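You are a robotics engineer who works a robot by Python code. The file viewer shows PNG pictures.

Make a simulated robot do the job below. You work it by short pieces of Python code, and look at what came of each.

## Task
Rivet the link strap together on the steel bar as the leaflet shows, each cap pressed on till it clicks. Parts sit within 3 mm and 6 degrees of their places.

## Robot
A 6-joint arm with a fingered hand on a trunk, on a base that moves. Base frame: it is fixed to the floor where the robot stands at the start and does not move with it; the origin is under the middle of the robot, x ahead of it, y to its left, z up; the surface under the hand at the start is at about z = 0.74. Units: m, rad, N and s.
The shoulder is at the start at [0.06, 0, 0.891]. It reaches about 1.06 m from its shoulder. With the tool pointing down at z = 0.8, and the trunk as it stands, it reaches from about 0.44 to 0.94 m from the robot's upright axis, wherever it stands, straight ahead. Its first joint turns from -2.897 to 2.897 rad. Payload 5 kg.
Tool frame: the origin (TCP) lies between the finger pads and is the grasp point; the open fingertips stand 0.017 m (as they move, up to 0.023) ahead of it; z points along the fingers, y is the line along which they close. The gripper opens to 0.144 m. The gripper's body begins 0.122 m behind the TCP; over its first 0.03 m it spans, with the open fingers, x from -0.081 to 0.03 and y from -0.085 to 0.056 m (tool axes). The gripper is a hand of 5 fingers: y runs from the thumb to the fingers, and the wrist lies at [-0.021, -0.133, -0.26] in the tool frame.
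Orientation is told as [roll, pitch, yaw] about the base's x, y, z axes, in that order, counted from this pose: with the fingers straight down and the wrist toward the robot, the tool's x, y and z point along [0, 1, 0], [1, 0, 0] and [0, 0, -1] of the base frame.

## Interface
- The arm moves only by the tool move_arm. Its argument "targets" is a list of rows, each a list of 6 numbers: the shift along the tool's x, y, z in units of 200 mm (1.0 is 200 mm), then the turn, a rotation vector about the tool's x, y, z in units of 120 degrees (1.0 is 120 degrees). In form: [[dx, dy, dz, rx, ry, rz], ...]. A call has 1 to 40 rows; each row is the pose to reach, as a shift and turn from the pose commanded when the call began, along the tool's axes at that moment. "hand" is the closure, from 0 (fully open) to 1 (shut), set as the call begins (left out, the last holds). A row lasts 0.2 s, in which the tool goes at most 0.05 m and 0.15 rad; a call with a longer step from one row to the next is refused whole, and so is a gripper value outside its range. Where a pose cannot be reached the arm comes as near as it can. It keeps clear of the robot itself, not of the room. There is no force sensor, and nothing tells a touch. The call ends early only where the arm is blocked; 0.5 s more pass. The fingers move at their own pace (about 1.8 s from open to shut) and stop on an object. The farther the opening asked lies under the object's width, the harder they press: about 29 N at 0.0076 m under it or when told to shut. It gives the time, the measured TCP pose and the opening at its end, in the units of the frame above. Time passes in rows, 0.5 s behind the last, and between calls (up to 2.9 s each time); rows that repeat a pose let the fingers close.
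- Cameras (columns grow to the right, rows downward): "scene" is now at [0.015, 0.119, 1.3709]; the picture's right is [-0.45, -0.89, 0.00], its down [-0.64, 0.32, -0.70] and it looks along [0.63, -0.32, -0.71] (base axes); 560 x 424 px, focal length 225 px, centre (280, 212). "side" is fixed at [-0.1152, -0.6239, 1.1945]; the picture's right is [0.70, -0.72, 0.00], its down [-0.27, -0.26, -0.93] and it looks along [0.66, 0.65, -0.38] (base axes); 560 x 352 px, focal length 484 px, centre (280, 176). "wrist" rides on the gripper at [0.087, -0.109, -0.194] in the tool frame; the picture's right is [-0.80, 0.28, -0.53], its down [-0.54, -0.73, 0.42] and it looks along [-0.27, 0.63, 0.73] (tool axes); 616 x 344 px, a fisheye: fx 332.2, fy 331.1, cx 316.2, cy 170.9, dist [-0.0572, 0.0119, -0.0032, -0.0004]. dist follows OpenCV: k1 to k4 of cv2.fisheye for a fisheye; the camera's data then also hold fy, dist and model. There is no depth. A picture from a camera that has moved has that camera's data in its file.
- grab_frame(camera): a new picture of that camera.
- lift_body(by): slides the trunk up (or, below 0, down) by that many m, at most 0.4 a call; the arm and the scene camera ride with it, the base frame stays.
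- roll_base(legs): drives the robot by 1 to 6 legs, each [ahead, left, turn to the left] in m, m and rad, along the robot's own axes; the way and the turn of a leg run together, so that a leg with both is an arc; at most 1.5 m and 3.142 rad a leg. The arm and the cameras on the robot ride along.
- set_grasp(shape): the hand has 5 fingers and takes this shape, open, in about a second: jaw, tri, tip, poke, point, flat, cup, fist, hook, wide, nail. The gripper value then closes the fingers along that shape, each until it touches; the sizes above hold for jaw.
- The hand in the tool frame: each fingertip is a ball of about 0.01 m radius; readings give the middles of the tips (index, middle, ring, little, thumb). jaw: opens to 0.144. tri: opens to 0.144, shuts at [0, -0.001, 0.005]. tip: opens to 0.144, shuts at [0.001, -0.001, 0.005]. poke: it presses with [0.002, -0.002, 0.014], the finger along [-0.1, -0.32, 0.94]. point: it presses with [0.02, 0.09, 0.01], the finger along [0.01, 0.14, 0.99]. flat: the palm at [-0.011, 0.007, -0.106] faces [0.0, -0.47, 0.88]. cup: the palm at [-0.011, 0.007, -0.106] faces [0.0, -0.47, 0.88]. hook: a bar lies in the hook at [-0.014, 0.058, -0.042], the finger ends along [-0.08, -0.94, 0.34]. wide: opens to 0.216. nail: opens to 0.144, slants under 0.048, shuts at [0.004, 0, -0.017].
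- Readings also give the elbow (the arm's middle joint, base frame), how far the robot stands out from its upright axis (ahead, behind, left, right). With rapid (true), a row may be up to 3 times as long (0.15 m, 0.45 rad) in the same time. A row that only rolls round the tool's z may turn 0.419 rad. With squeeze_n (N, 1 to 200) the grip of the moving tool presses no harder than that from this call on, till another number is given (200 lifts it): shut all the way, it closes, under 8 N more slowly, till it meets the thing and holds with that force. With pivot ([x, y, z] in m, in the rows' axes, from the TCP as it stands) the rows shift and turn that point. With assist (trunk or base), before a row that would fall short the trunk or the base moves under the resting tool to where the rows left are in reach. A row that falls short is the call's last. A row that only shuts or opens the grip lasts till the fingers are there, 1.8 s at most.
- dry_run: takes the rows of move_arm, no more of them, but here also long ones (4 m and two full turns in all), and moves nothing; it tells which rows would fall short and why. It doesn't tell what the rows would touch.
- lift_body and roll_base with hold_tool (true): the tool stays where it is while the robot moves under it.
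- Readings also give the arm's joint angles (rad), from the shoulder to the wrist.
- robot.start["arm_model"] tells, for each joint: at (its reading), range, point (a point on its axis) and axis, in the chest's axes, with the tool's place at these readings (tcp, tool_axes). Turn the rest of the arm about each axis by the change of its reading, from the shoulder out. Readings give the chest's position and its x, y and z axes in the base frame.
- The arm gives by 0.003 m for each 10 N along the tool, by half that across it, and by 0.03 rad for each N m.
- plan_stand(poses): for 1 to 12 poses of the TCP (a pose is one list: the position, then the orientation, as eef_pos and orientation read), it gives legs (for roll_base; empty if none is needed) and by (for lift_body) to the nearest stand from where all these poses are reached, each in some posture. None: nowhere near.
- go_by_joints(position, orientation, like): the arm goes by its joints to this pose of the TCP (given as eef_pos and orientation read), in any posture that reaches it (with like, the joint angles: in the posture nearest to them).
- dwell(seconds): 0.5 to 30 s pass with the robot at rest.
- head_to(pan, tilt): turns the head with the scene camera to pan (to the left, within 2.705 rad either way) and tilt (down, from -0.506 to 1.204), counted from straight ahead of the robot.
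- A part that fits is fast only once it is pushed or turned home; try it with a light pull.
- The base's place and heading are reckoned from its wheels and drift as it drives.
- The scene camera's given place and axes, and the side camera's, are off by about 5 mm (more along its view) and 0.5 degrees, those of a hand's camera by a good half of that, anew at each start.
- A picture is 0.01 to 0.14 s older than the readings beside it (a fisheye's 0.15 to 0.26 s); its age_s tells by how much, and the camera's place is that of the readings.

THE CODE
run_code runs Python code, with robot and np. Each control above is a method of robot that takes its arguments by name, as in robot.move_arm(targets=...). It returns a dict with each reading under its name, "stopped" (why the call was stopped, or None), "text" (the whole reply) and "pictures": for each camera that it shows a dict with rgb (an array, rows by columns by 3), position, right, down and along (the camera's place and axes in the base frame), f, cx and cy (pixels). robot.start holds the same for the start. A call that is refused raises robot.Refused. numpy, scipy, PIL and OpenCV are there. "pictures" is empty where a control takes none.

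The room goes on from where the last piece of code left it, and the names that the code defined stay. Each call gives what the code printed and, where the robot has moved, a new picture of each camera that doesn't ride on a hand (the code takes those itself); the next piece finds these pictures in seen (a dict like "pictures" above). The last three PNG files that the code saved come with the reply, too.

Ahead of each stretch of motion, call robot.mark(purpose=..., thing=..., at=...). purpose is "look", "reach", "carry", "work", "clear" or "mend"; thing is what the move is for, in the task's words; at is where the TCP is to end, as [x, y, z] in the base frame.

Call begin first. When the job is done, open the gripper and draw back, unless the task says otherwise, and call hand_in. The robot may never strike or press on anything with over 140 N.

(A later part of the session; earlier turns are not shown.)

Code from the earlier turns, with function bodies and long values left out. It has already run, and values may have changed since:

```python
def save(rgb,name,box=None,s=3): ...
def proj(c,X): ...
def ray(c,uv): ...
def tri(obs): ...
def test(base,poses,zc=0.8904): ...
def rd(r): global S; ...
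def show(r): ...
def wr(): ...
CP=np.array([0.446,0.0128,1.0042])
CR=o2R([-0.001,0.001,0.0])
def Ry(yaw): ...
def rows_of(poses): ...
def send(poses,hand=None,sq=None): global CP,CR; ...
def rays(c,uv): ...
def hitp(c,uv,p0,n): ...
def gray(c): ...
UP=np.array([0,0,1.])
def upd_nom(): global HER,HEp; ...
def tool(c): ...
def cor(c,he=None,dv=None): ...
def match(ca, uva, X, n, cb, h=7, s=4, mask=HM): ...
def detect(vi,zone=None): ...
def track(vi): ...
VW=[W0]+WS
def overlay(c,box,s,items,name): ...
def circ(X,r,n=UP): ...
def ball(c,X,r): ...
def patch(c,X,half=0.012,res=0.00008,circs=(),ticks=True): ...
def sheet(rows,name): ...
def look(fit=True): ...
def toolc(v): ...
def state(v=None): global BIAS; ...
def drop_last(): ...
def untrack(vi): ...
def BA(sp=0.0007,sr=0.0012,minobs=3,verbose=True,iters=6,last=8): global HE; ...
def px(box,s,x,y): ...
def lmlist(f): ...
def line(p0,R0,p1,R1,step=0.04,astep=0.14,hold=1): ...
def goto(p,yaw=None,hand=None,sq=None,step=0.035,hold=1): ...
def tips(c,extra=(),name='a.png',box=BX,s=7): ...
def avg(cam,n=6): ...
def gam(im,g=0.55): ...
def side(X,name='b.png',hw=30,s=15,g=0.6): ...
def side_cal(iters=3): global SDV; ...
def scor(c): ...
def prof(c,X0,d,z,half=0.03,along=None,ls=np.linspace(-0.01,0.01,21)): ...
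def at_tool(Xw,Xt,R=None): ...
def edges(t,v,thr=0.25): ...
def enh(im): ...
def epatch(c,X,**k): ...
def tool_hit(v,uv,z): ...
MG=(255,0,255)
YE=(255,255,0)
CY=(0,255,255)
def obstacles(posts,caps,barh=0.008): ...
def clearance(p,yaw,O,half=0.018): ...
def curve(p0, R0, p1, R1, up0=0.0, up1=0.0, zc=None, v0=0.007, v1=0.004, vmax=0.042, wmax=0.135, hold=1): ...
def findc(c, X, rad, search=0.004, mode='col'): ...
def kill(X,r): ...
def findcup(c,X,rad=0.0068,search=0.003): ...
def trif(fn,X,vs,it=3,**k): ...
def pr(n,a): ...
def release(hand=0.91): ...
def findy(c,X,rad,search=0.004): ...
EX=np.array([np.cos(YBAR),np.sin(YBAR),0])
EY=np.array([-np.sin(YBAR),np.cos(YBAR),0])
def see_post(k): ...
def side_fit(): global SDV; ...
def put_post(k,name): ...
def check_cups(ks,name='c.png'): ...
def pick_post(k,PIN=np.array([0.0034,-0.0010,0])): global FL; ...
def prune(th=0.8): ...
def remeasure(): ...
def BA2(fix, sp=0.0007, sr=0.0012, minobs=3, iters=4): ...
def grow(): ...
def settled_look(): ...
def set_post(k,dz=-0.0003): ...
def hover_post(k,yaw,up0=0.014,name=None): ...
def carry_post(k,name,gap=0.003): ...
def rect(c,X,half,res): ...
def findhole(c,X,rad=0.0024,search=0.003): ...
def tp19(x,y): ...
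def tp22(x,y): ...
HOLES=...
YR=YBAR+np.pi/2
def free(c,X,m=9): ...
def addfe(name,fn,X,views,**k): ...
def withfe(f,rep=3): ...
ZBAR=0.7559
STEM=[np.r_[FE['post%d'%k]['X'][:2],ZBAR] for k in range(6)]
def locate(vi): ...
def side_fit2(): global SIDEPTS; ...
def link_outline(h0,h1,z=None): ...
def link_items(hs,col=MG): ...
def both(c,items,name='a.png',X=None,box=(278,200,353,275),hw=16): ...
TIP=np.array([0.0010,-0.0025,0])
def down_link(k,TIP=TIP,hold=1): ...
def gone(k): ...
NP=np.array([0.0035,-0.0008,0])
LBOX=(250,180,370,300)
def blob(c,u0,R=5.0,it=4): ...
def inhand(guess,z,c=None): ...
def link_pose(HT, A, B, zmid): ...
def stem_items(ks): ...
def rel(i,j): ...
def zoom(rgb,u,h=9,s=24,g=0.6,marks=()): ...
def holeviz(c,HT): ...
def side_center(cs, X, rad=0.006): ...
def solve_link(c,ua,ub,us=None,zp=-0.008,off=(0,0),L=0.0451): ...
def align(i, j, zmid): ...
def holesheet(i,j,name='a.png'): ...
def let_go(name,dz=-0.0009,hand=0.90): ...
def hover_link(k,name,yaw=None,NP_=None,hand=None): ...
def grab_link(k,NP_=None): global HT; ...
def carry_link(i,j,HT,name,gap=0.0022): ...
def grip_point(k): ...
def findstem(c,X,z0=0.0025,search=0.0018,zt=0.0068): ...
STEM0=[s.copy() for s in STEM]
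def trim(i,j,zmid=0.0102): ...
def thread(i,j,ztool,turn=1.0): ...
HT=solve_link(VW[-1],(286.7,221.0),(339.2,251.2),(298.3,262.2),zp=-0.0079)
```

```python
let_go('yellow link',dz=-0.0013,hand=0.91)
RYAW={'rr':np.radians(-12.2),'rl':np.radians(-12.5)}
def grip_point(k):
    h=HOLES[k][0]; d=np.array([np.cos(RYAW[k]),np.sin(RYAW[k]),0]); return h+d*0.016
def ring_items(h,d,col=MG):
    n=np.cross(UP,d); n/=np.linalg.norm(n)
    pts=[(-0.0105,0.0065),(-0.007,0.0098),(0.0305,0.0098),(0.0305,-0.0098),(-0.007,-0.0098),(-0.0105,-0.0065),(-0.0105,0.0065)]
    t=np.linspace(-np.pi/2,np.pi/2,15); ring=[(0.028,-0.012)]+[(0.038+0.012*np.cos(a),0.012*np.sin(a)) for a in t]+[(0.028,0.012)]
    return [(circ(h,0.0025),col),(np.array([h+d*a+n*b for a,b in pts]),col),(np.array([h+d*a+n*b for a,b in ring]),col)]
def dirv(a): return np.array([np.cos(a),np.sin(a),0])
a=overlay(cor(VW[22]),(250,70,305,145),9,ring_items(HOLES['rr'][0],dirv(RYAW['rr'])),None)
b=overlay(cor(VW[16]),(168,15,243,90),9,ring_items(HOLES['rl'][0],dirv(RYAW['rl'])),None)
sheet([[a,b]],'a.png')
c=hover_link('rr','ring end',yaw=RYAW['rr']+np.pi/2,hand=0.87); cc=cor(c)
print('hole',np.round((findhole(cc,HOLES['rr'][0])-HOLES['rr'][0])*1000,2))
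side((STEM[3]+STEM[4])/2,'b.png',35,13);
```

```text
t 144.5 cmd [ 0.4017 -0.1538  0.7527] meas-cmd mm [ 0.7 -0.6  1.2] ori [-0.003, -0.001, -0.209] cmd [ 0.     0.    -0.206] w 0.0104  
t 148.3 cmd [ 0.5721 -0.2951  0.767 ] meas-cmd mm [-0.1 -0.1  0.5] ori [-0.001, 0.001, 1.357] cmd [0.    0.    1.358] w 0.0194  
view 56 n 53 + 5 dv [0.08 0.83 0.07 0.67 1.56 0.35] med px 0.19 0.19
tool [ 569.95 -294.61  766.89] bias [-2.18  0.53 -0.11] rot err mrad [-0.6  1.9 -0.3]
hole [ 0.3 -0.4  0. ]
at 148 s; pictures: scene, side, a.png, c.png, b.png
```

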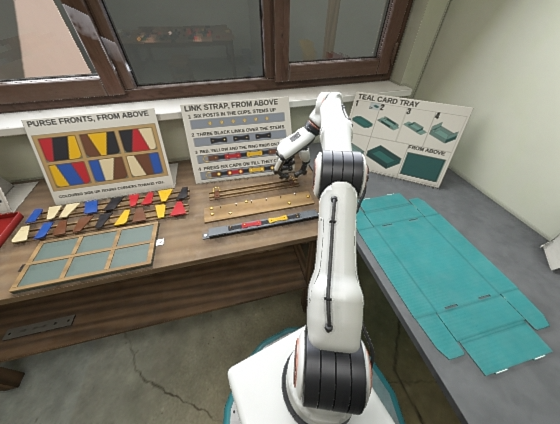

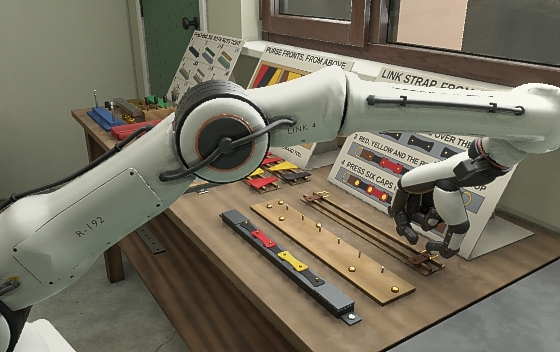

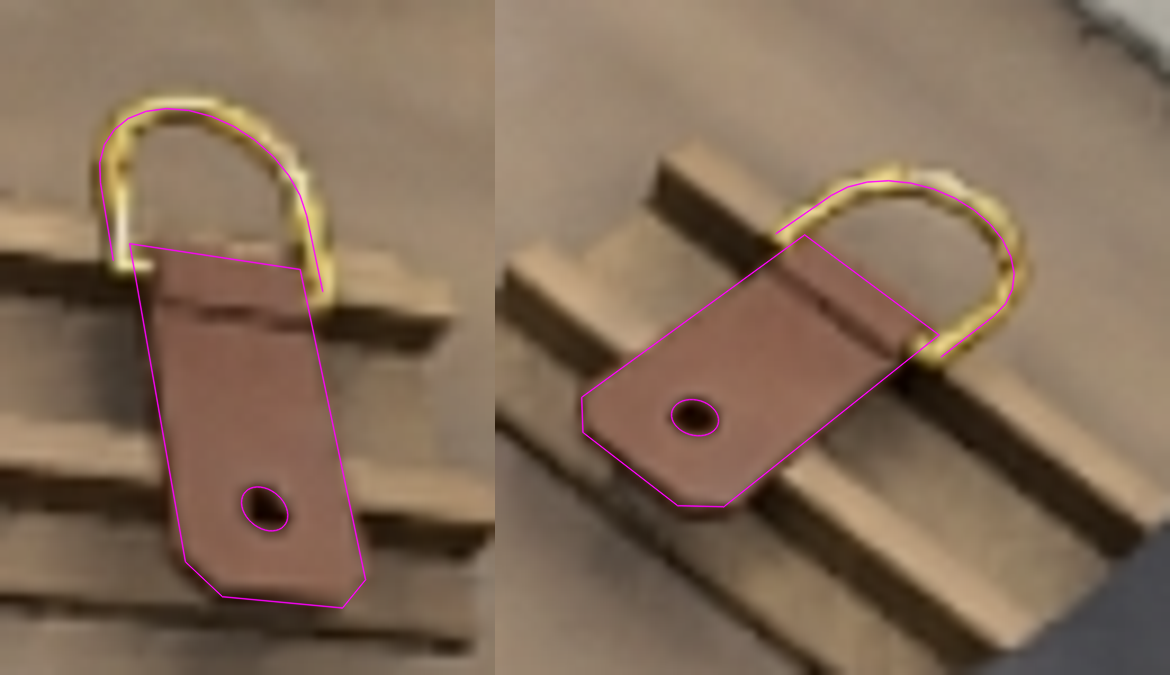

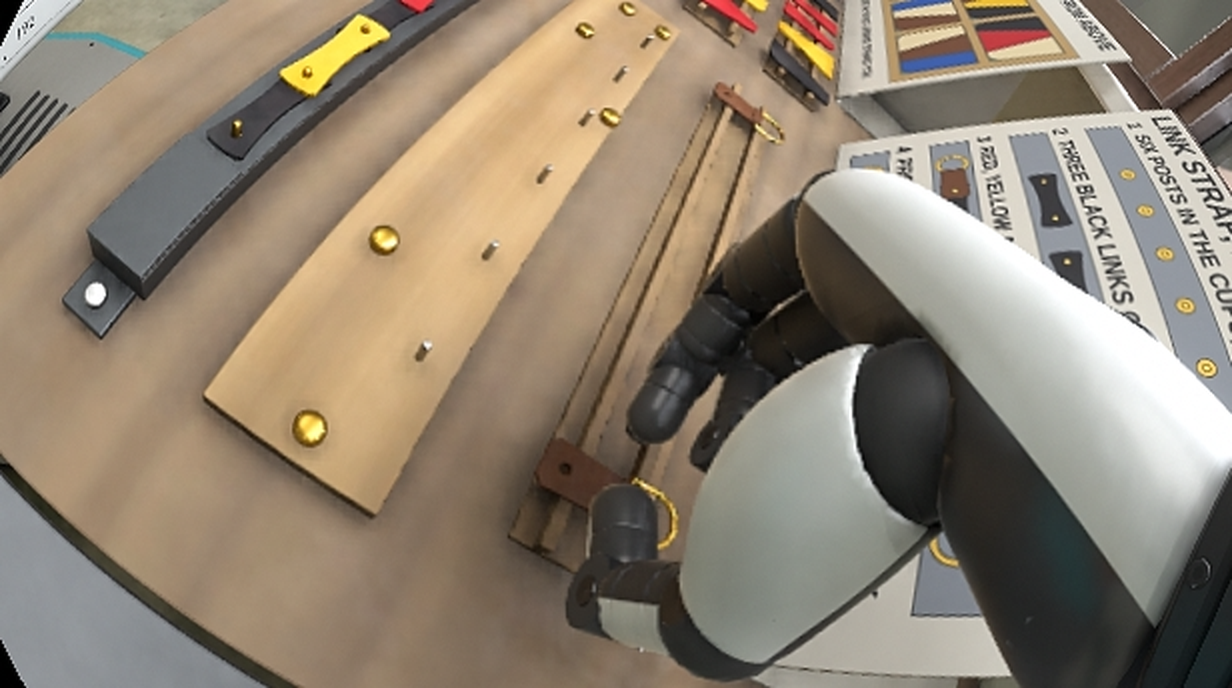

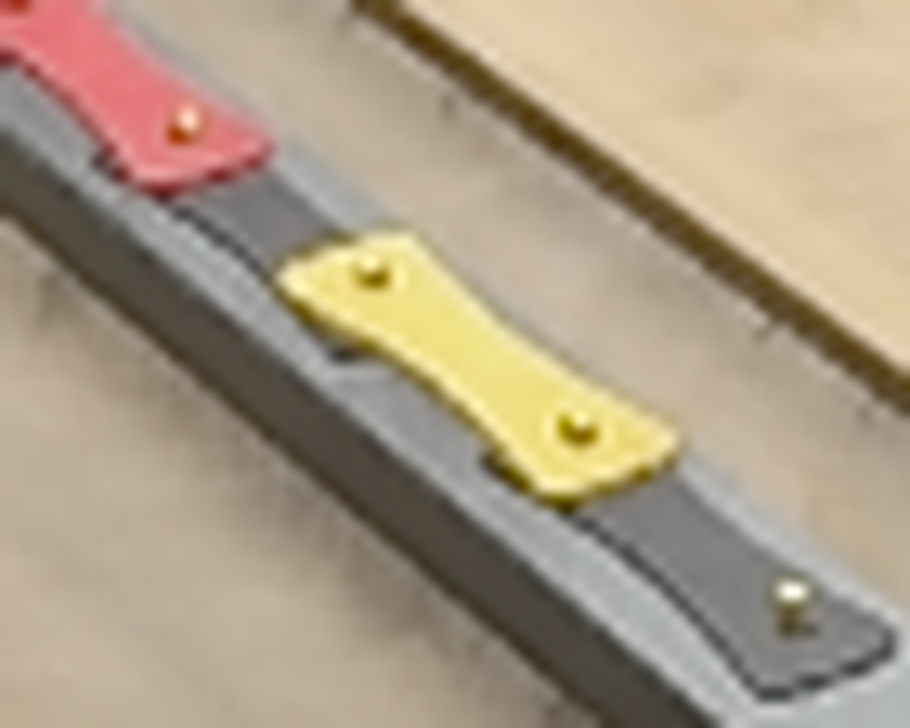

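```python
addfe('cap6',findc,np.r_[0.4625,-0.310,0.7495],[16,52,53,56],rad=0.0065)
print('cap6',np.round(findc(cor(VW[-1]),np.r_[0.4625,-0.310,0.7493],0.0065)*1000,2),'stem6',np.round((findstem(cor(VW[-1]),STEM0[5])-STEM0[5])*1000,2))
HOLES['rr'][0]=HOLES['rr'][0]+[0.0002,-0.0003,0]
def grab_ring(k):
    global RH,RD
    down_link(k,np.array([0.0035,-0.0008,0]),hold=0)
    r=send([(CP,CR)],hand=1.0,sq=5); print(r['fingertips'][0],r['fingertips'][4]); gone(k)
    c=look(); tp,tR=state(); RH=tR.T@(HOLES[k][0]-tp); RD=tR.T@dirv(RYAW[k]); print('hole in tool',np.round(RH*1000,2),np.round(RD,3))
    both(c,ring_items(HOLES[k][0],dirv(RYAW[k])),box=LBOX,hw=25,name='a.png')
grab_ring('rr')
```

```text
cap6 too few
cap6 [ 462.1 -309.7  749.3] stem6 [ 0.36 -0.48  0.  ]
tool [ 569.95 -294.61  766.89] bias [-2.18  0.53 -0.11] rot err mrad [-0.6  1.9 -0.3]
t 149.4 cmd [ 0.5745 -0.296   0.7448] meas-cmd mm [-0.  -0.1  1.3] ori [0.001, 0.003, 1.355] cmd [0.    0.    1.358] w 0.0194  
t 150.5 cmd [ 0.5745 -0.296   0.7448] meas-cmd mm [-0.1 -0.2  1.4] ori [-0.001, 0.003, 1.355] cmd [0.    0.    1.358] w 0.0114  
[0.0039, 0.016, -0.0156] [0.0032, -0.0183, -0.0172]
view 57 n 70 + 3 dv [ 0.2   0.86 -0.25  1.66  1.38 -0.03] med px 0.16 0.06
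tool [ 573.33 -294.47  746.23] bias [-1.17  1.5   1.42] rot err mrad [-2.4  2.7 -1.6]
hole in tool [20.29 -2.02 -8.12] [-1.     0.002 -0.002]
at 150 s; pictures: scene, side, a.png
```

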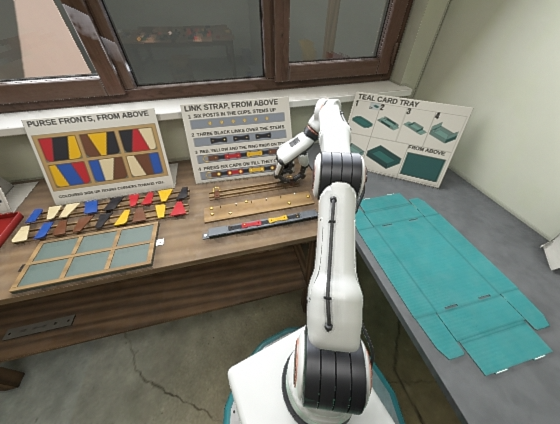

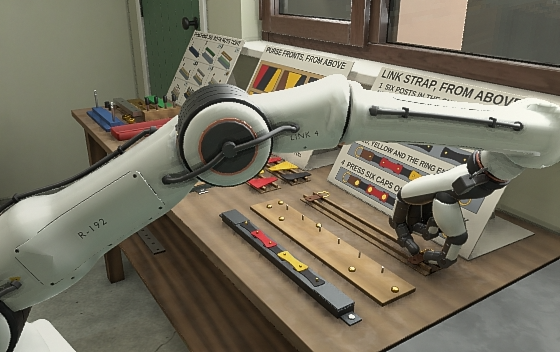

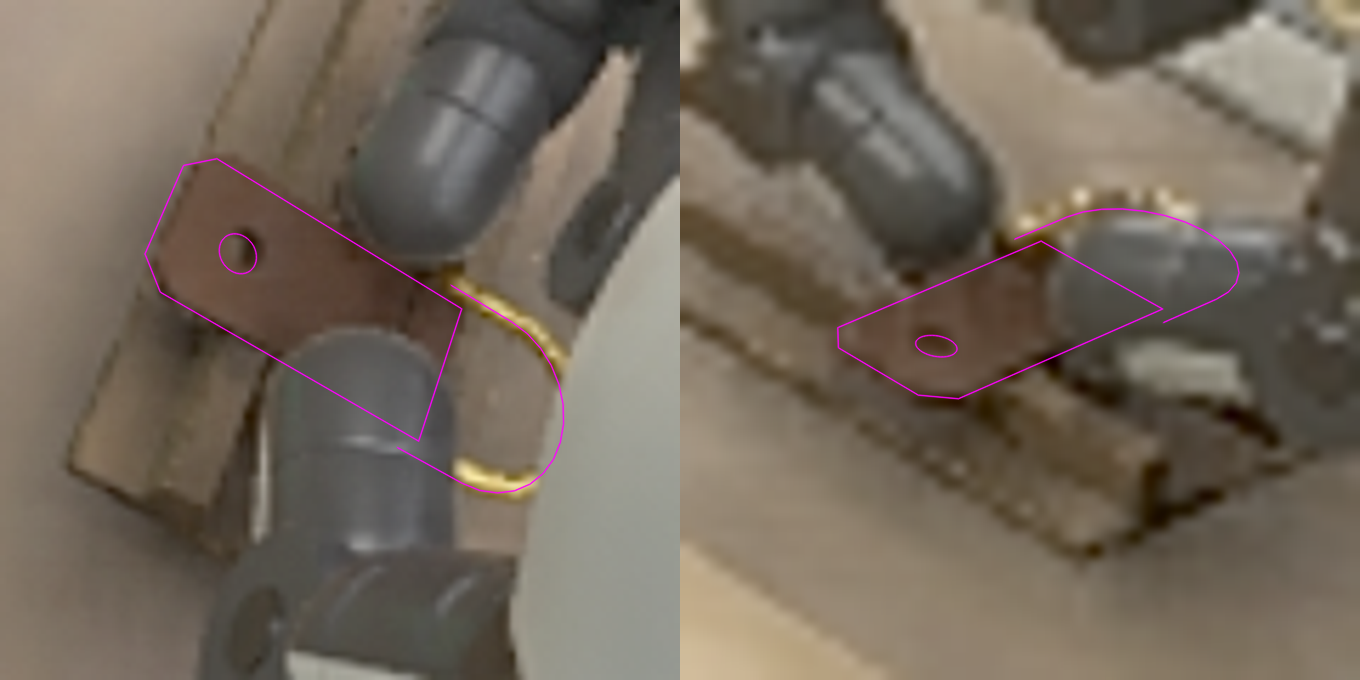

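```python
robot.mark(purpose='carry',thing='ring end',at=[0.381,-0.235,0.755])
r=send([(CP+[0,0,z],CR) for z in (0.005,0.012,0.019,0.023,0.023,0.023)]); print(r['fingertips'][0],r['fingertips'][4])
c=look(); tp,tR=state()
both(c,ring_items(tp+tR@RH,tR@RD),box=LBOX,hw=25,name='a.png')
```

```text
t 151.8 cmd [ 0.5745 -0.296   0.7678] meas-cmd mm [ 1.  -0.3 -1.1] ori [-0.001, 0.003, 1.357] cmd [0.    0.    1.358] w 0.011  
[0.005, 0.0156, -0.0152] [0.0029, -0.0186, -0.018]
view 58 n 56 + 5 dv [ 0.72  1.33  1.37  0.98  0.81 -0.78] med px 0.16 0.11
tool [ 573.5  -295.44  766.72] bias [-1.    0.53 -1.09] rot err mrad [-1.8  0.6 -2.2]
at 152 s; pictures: scene, side, a.png
```

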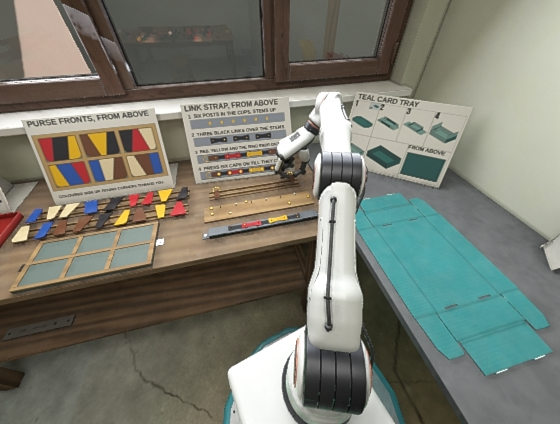

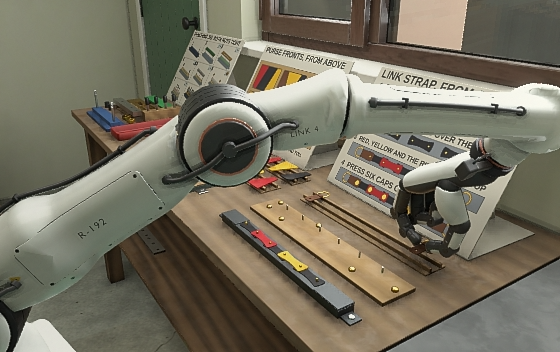

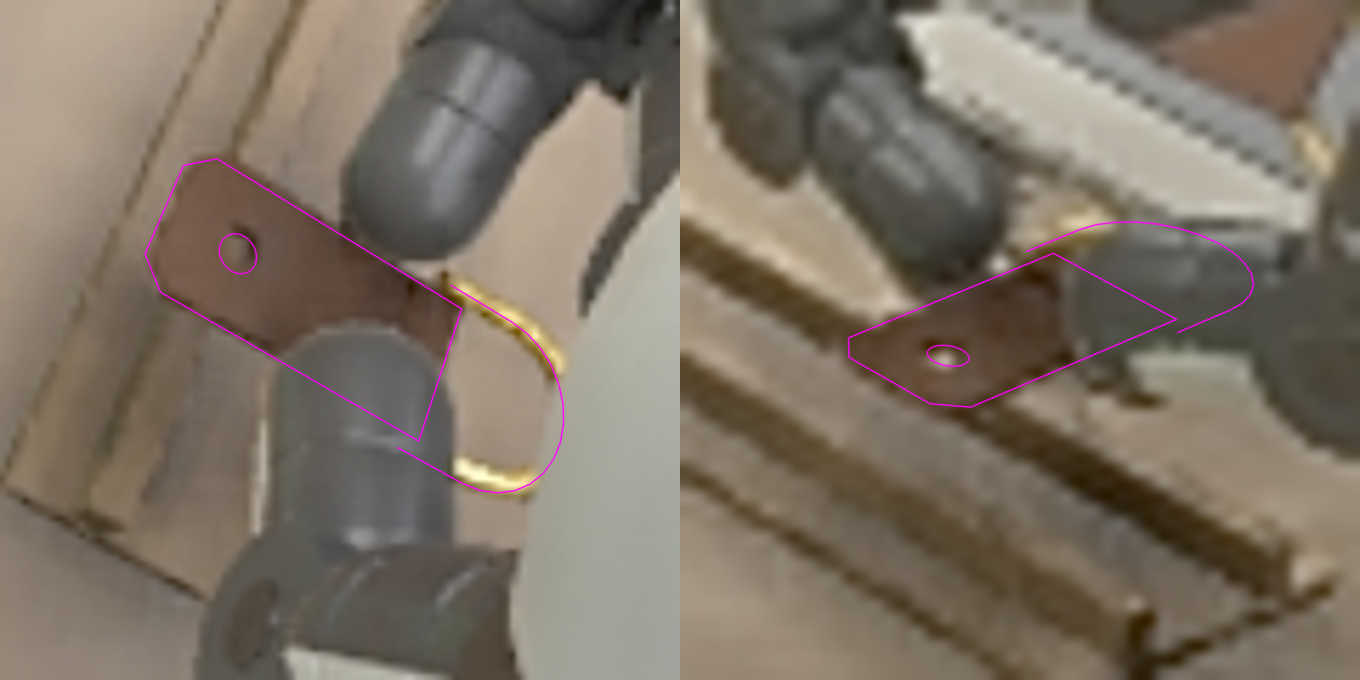

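```python
c=VW[-1]; cs=scor(avg('side',6)); u=proj(cs,tp).astype(int)
X,res=tri([(cor(c),px(LBOX,680/120,240.5,250)),(cs,px((u[0]-25,u[1]-25),13.6,945-680,357))]); print(np.round(tR.T@(X-tp)*1000,2),res)
RH=tool_hit(c,px(LBOX,680/120,240.5,250),-0.0083); print(RH); RD=np.array([-1,0.0,0])
STEM[5]=STEM0[5]+[0.0003,-0.0006,0]
def ring_pose(k,d,ztop):
    R0=Ry(0.0); v=R0@RD; yaw=np.arctan2(d[1],d[0])-np.arctan2(v[1],v[0]); yaw=(yaw+np.pi)%(2*np.pi)-np.pi
    return np.r_[STEM[k][:2],ztop]-Ry(yaw)@RH,yaw
def ringsheet(k,name='a.png'):
    c=VW[-1]; wa=avg('wrist',6)['rgb']; cs=scor(avg('side',8)); tp,tR=toolc(c); cc=cor(c); W=tp+tR@RH
    print('hole top-stem',np.round((W-STEM[k])*1000,2),'yaw err deg',np.round(np.degrees(np.arcsin((tR@RD)@EX)),2))
    sm=[(proj(cs,circ(W,0.0024)),MG),(proj(cs,circ(STEM[k]+[0,0,.008],0.0017)),CY),(proj(cs,circ(STEM[k]+[0,0,.0025],0.0017)),CY)]
    wm=[(proj(cc,circ(W,0.0024)),MG),(proj(cc,circ(W-[0,0,.0025],0.0024)),YE),(proj(cc,circ(STEM[k]+[0,0,.008],0.0017)),CY)]
    sheet([[zoom(wa,proj(cc,W),marks=wm),zoom(cs['rgb'],proj(cs,W)+[0,2],marks=sm)]],name)
    both(c,ring_items(W,tR@RD)+stem_items((k,))[:1],box=LBOX,hw=25,name='b.png')
p,yaw=ring_pose(5,-EY,ZBAR+0.008+0.002+0.0025); print(p,np.degrees(yaw))
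send(curve(CP,CR,p-[-0.0005,0.0008,-0.0008],Ry(yaw),up1=0.008,zc=0.795,v0=0.008,hold=2))
c=settled_look(); state(); ringsheet(5)
```

```text
[19.78 -1.09 -7.33] [array([-0.02,  0.19]), array([-0.07, -0.04])]
[ 0.02015313 -0.00151946 -0.0083    ]
[ 0.3820331  -0.23607628  0.7601    ] -13.040000000000003
t 155.3 cmd [ 0.3825 -0.2369  0.7609] meas-cmd mm [-1.   0.9  0.1] ori [-0.001, 0.003, -0.229] cmd [ 0.     0.    -0.228] w 0.011  
view 59 n 112 + 2 dv [ 0.1   0.3  -0.37  1.32  0.14 -1.53] med px 0.25 0.19
tool [ 380.9  -235.97  760.24] bias [-1.64  0.91 -0.66] rot err mrad [ 0.1  4.1 -2. ]
hole top-stem [-1.06  0.1  12.63] yaw err deg -0.12
at 155 s; pictures: scene, side, a.png, b.png
```

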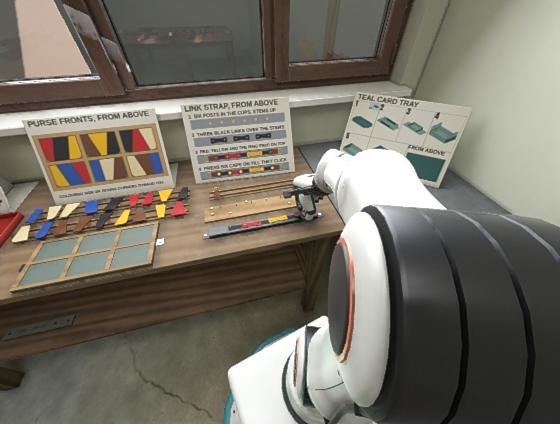

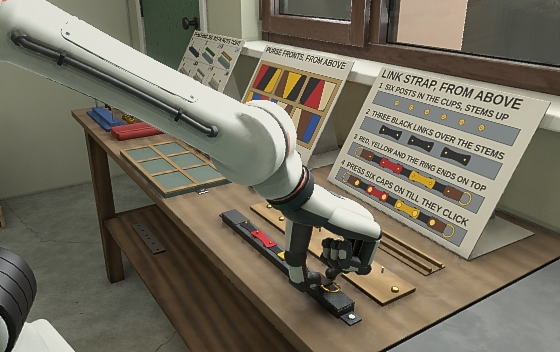

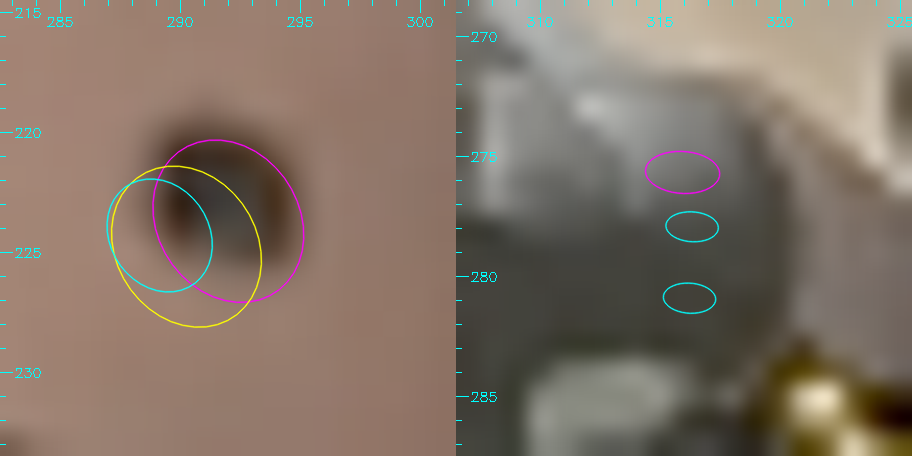

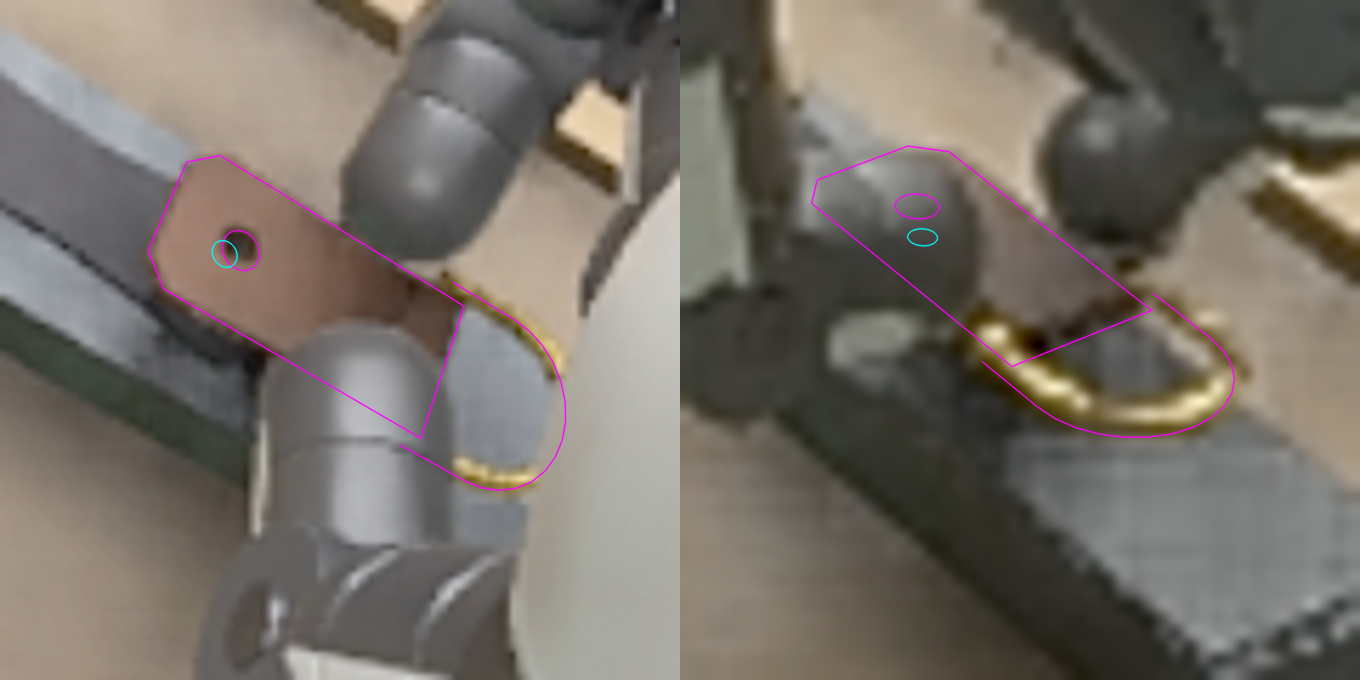

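```python
print(tool_hit(VW[-1],(291.8,222.7),-0.008))
ringsheet(5)
```

```text
[ 0.02046885 -0.0007625  -0.008     ]
hole top-stem [-1.06  0.1  12.63] yaw err deg -0.12
at 155 s; pictures: a.png, b.png
```

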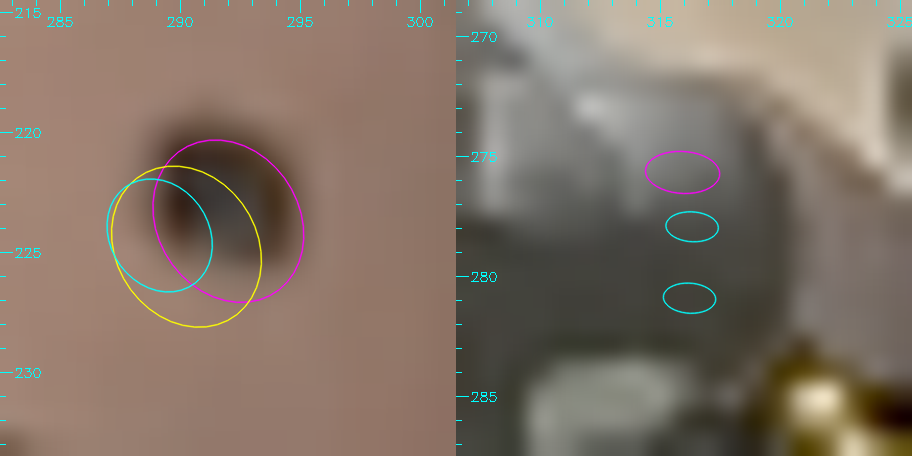

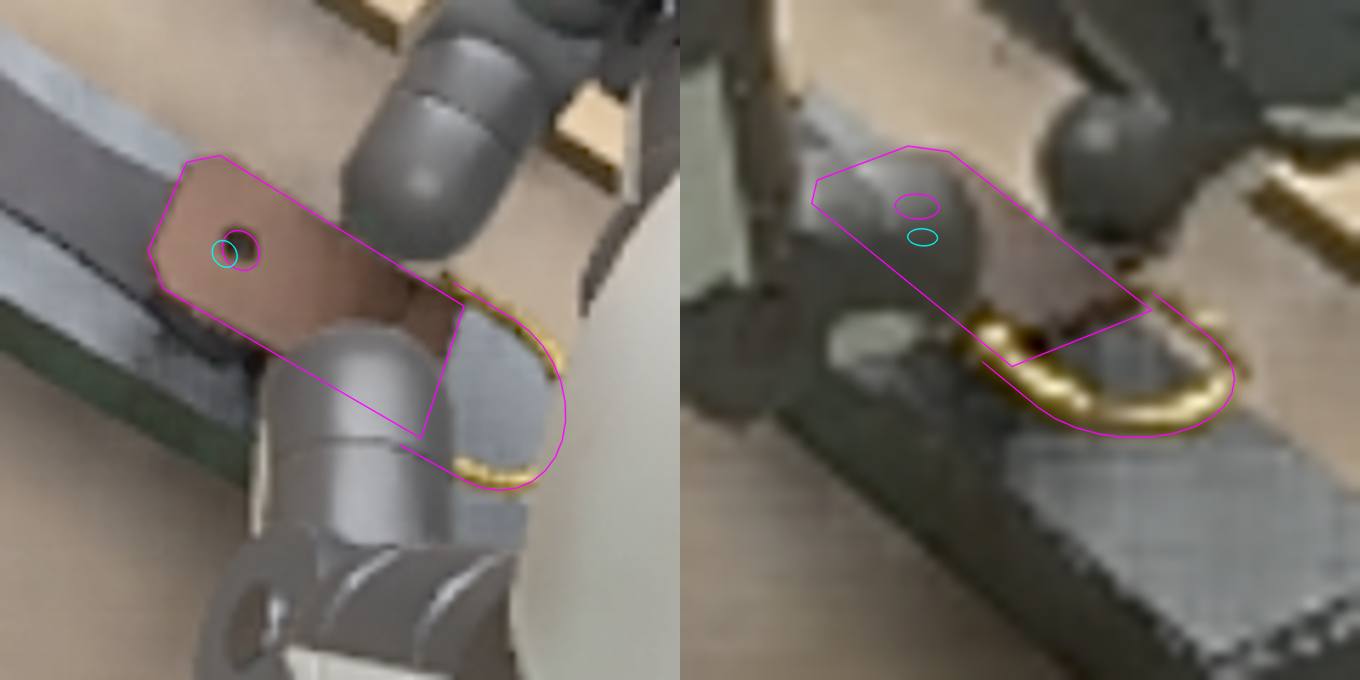

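```python
RH=np.array([0.0203,-0.0008,-0.0079])
tp,tR=state(); d=STEM[5]-(tp+tR@RH); d[2]=0.7548-tp[2]; print(d*1000)
robot.mark(purpose='carry',thing='ring end',at=[float(x) for x in tp+d])
p0=CP.copy()
send([(p0+d*[1,1,0.3],CR),(p0+d*[1,1,0.65],CR),(p0+d,CR),(p0+d,CR)])
c=settled_look(); state(); ringsheet(5)
```

```text
tool [ 380.9  -235.97  760.24] bias [-1.64  0.91 -0.66] rot err mrad [ 0.1  4.1 -2. ]
[ 0.32790026 -0.07959402 -5.44396233]
t 157.1 cmd [ 0.3829 -0.237   0.7555] meas-cmd mm [-0.8  0.3  0.5] ori [-0.001, 0.003, -0.227] cmd [ 0.     0.    -0.228] w 0.0112  
view 60 n 92 + 2 dv [ 0.12 -0.35 -0.89 -0.34  0.26  0.65] med px 0.26 0.1
tool [ 381.78 -236.71  754.71] bias [-1.08  0.25 -0.75] rot err mrad [-1.4  3.9 -1. ]
hole top-stem [ 0.53 -0.65  6.66] yaw err deg -0.06
at 157 s; pictures: scene, side, a.png, b.png
```

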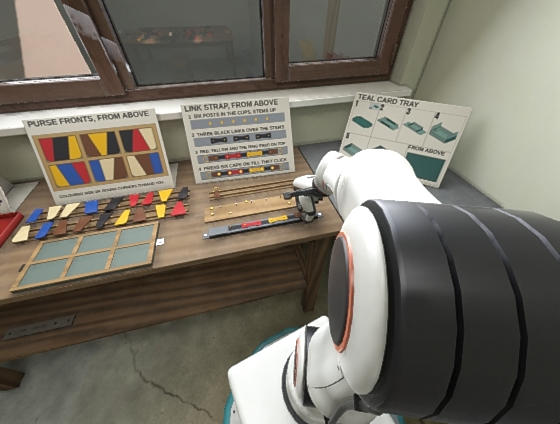

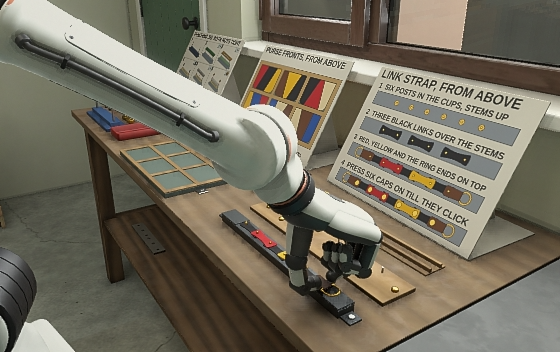

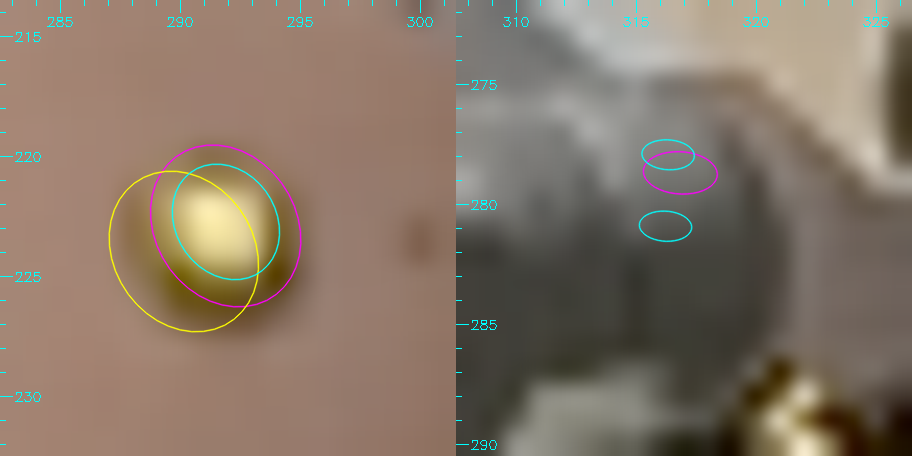

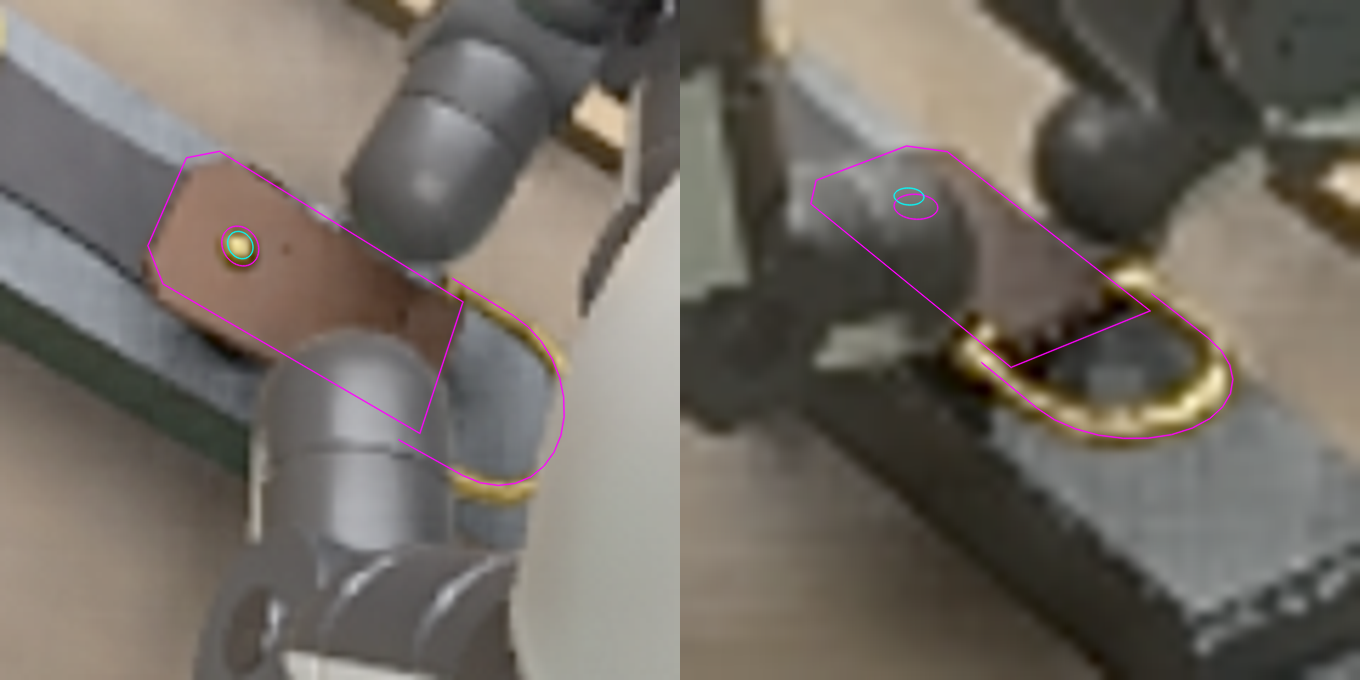

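```python
let_go('ring end',dz=-0.0002,hand=0.87)
c=settled_look(); state()
both(c,ring_items(STEM[5]+[0,0,0.005],-EY)+stem_items((5,))[:1],box=LBOX,hw=25,name='b.png')
print(HOLES['rl'],np.degrees(RYAW['rl']))
```

```text
t 158.6 cmd [ 0.3829 -0.237   0.7553] meas-cmd mm [-0.7  0.3  0.4] ori [-0.001, 0.003, -0.227] cmd [ 0.     0.    -0.228] w 0.0201  
view 61 n 101 + 2 dv [ 0.16 -0.32 -0.87 -0.36  0.47  0.75] med px 0.34 0.12
tool [ 381.98 -236.66  754.39] bias [-0.88  0.3  -0.86] rot err mrad [-1.3  4.2 -0.9]
[array([ 0.6198444, -0.0001397,  0.7544   ])] -12.5
at 159 s; pictures: scene, side, b.png
```

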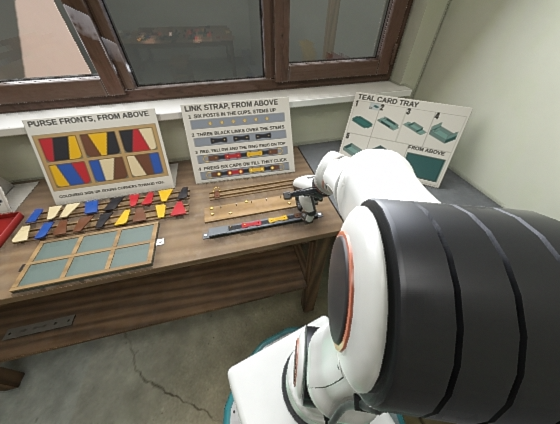

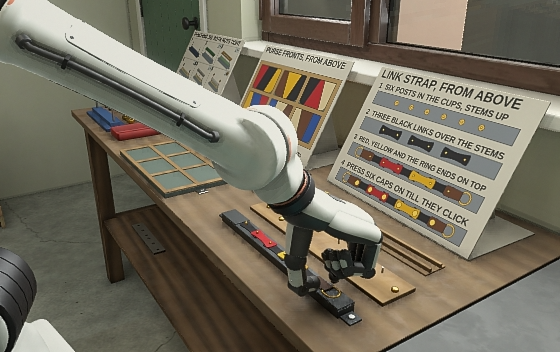

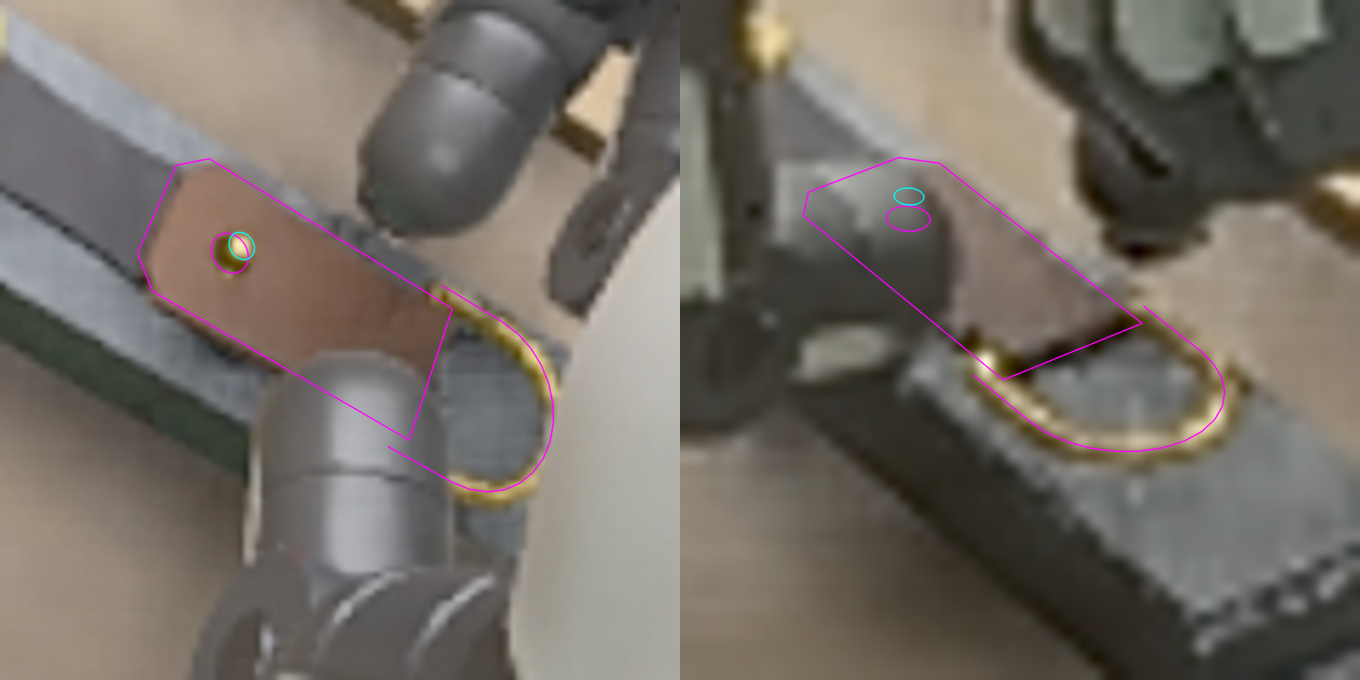

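```python
print(np.degrees(YR),NP,TIP,S['joints'] if 'joints' in S else S.keys())
k='rl'; g=grip_point(k); R=Ry(RYAW[k]-np.pi/2); tgt=np.r_[g[:2],0.767]-R@NP
P=curve(CP,CR,tgt,R,up0=0.016,up1=0.006,zc=0.795,v0=0.005,hold=2)
print(len(P)); print(robot.dry_run(targets=rows_of(P))['text'])
# earlier views of the left ring end
best=[]
for i,v in enumerate(VW):
    cc=cor(v); u=proj(cc,g)
    if 20<u[0]<596 and 20<u[1]<324: best.append((np.linalg.norm(cc['position']-g),i,u.round()))
print(sorted(best,key=lambda x:x[0])[:8])
```

```text
76.96 [ 0.0035 -0.0008  0.    ] [ 0.001  -0.0025  0.    ] dict_keys(['stopped', 'text', 't', 'eef_pos', 'orientation', 'width', 'shape', 'fingertips', 'joint angles', 'elbow', "joints allow a turn about the tool's z of", 'trunk travel left (down, up)', 'robot x, y, heading', 'stands out', 'chest position', 'chest axes', 'head pan, tilt', 'pictures', 'CP', 'CR'])
18
every row is in reach
fingertips at the last pose, as now bent (base frame): [[0.631, -0.025, 0.783], [0.621, 0.005, 0.836], [0.6, 0.014, 0.847], [0.584, 0.018, 0.858], [0.639, 0.016, 0.785]]
[(np.float64(0.25555496380752935), 39, array([329., 180.])), (np.float64(0.26977802533541234), 38, array([315., 188.])), (np.float64(0.2888191965783227), 33, array([344., 135.])), (np.float64(0.29128926009985817), 17, array([212.,  35.])), (np.float64(0.3023149139403129), 32, array([329., 147.])), (np.float64(0.30369037252908143), 7, array([346., 118.])), (np.float64(0.30453366723000996), 6, array([344., 119.])), (np.float64(0.3063027027336841), 34, array([328., 151.]))]
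at 159 s; pictures: scene, side
```

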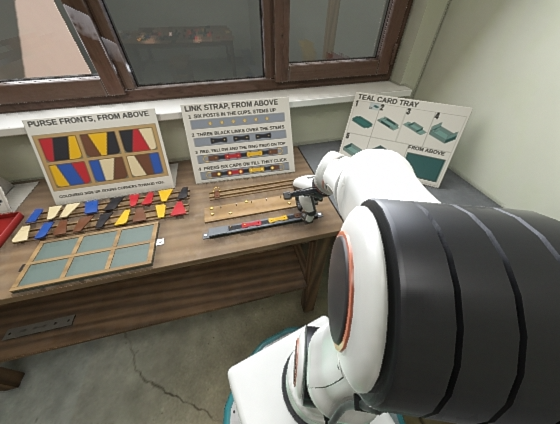

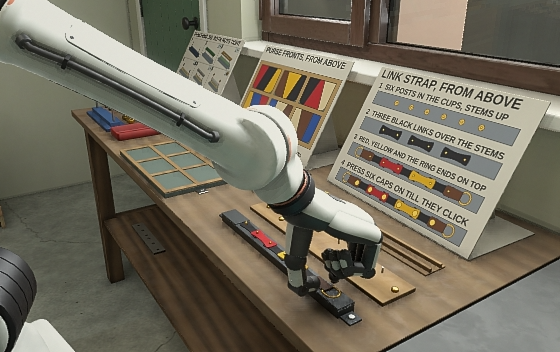

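```python
a=avg('scene',4); b=avg('side',4)
save(a['rgb'],'a.png',(160,85,320,215),6); save(b['rgb'],'b.png',(310,50,560,280),4)
for ua,ub in [((180,101),(378,64)),((288,98),(549,98)),((291,173),(468,259)),((195,183),(328,186))]:
    A=np.array([ray(a,ua),-ray(b,ub)]).T; t=np.linalg.lstsq(A,b['position']-a['position'],rcond=None)[0]
    print((a['position']+t[0]*ray(a,ua)).round(3),(b['position']+t[1]*ray(b,ub)).round(3))
print('cam at grasp',np.r_[g[:2],0.745]+R@np.array([0.087,-0.109,-0.194]),'wrist',np.r_[g[:2],0.745]+R@np.array([-0.021,-0.133,-0.26]))
```

```text
[0.877 0.015 1.015] [0.875 0.016 1.01 ]
[ 0.774 -0.385  0.996] [ 0.778 -0.388  1.009]
[ 0.651 -0.343  0.721] [ 0.657 -0.345  0.73 ]
[0.767 0.061 0.724] [0.763 0.062 0.718]
cam at grasp [0.74399481 0.08398329 0.939     ] wrist [0.64374939 0.13078987 1.005     ]
at 159 s; pictures: a.png, b.png
```

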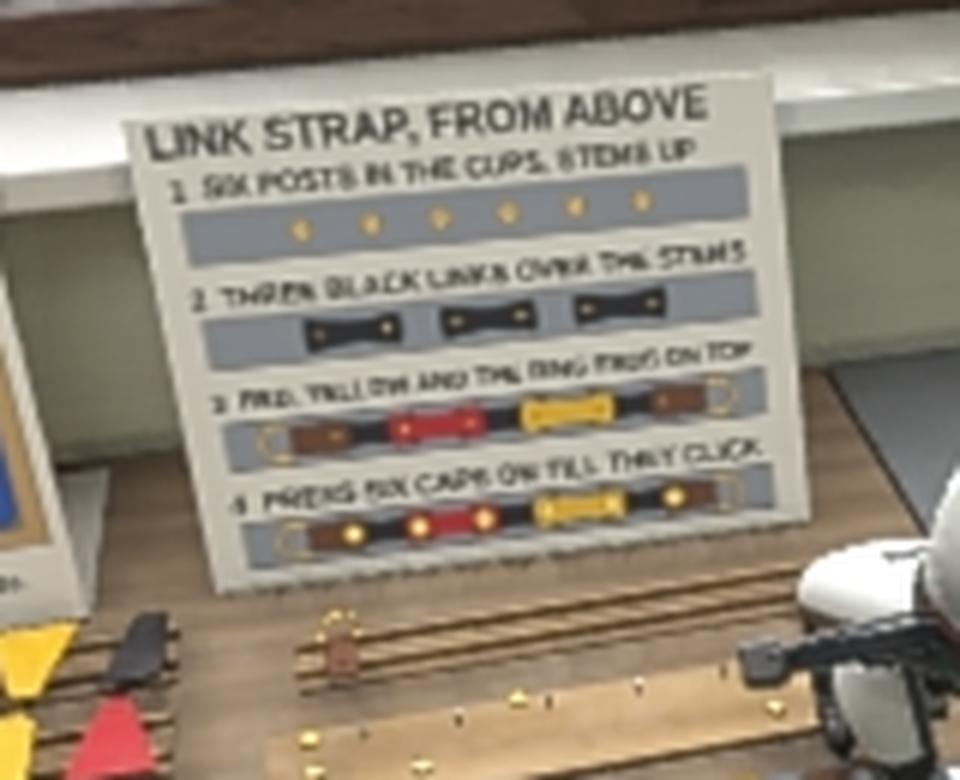

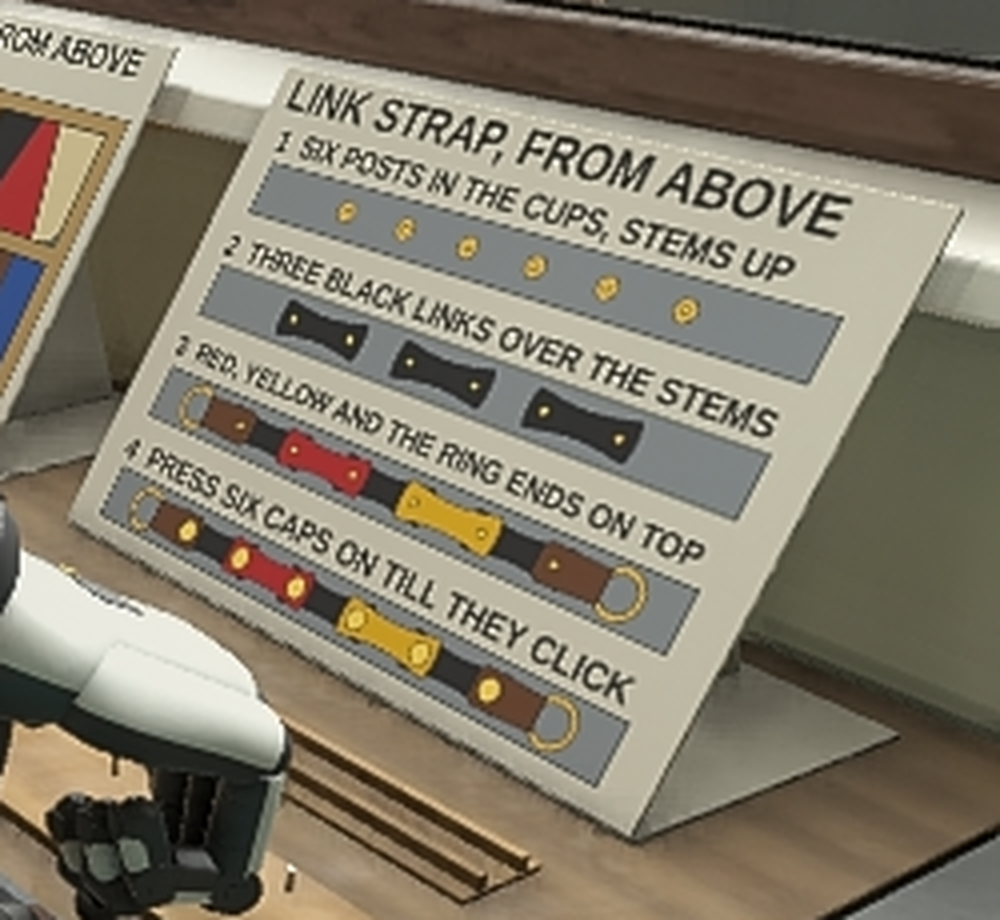

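```python
c=hover_link('rl','ring end',yaw=RYAW['rl']-np.pi/2)
both(c,ring_items(HOLES['rl'][0],dirv(RYAW['rl'])),X=HOLES['rl'][0],box=(255,195,355,295),hw=25,name='a.png')
```

```text
t 163.1 cmd [ 0.6319 -0.0036  0.767 ] meas-cmd mm [ 0.  -0.6  0.4] ori [0.003, 0.004, -1.79] cmd [ 0.     0.    -1.789] w 0.0194  
view 62 n 165 + 0 dv [ 0.78  0.44 -1.06  1.89  0.55  0.06] med px 0.2 
tool [631.52  -3.62 765.49] bias [-0.36  0.   -1.51] rot err mrad [ 4.6 -3.  -0.8]
at 163 s; pictures: scene, side, c.png, a.png
```

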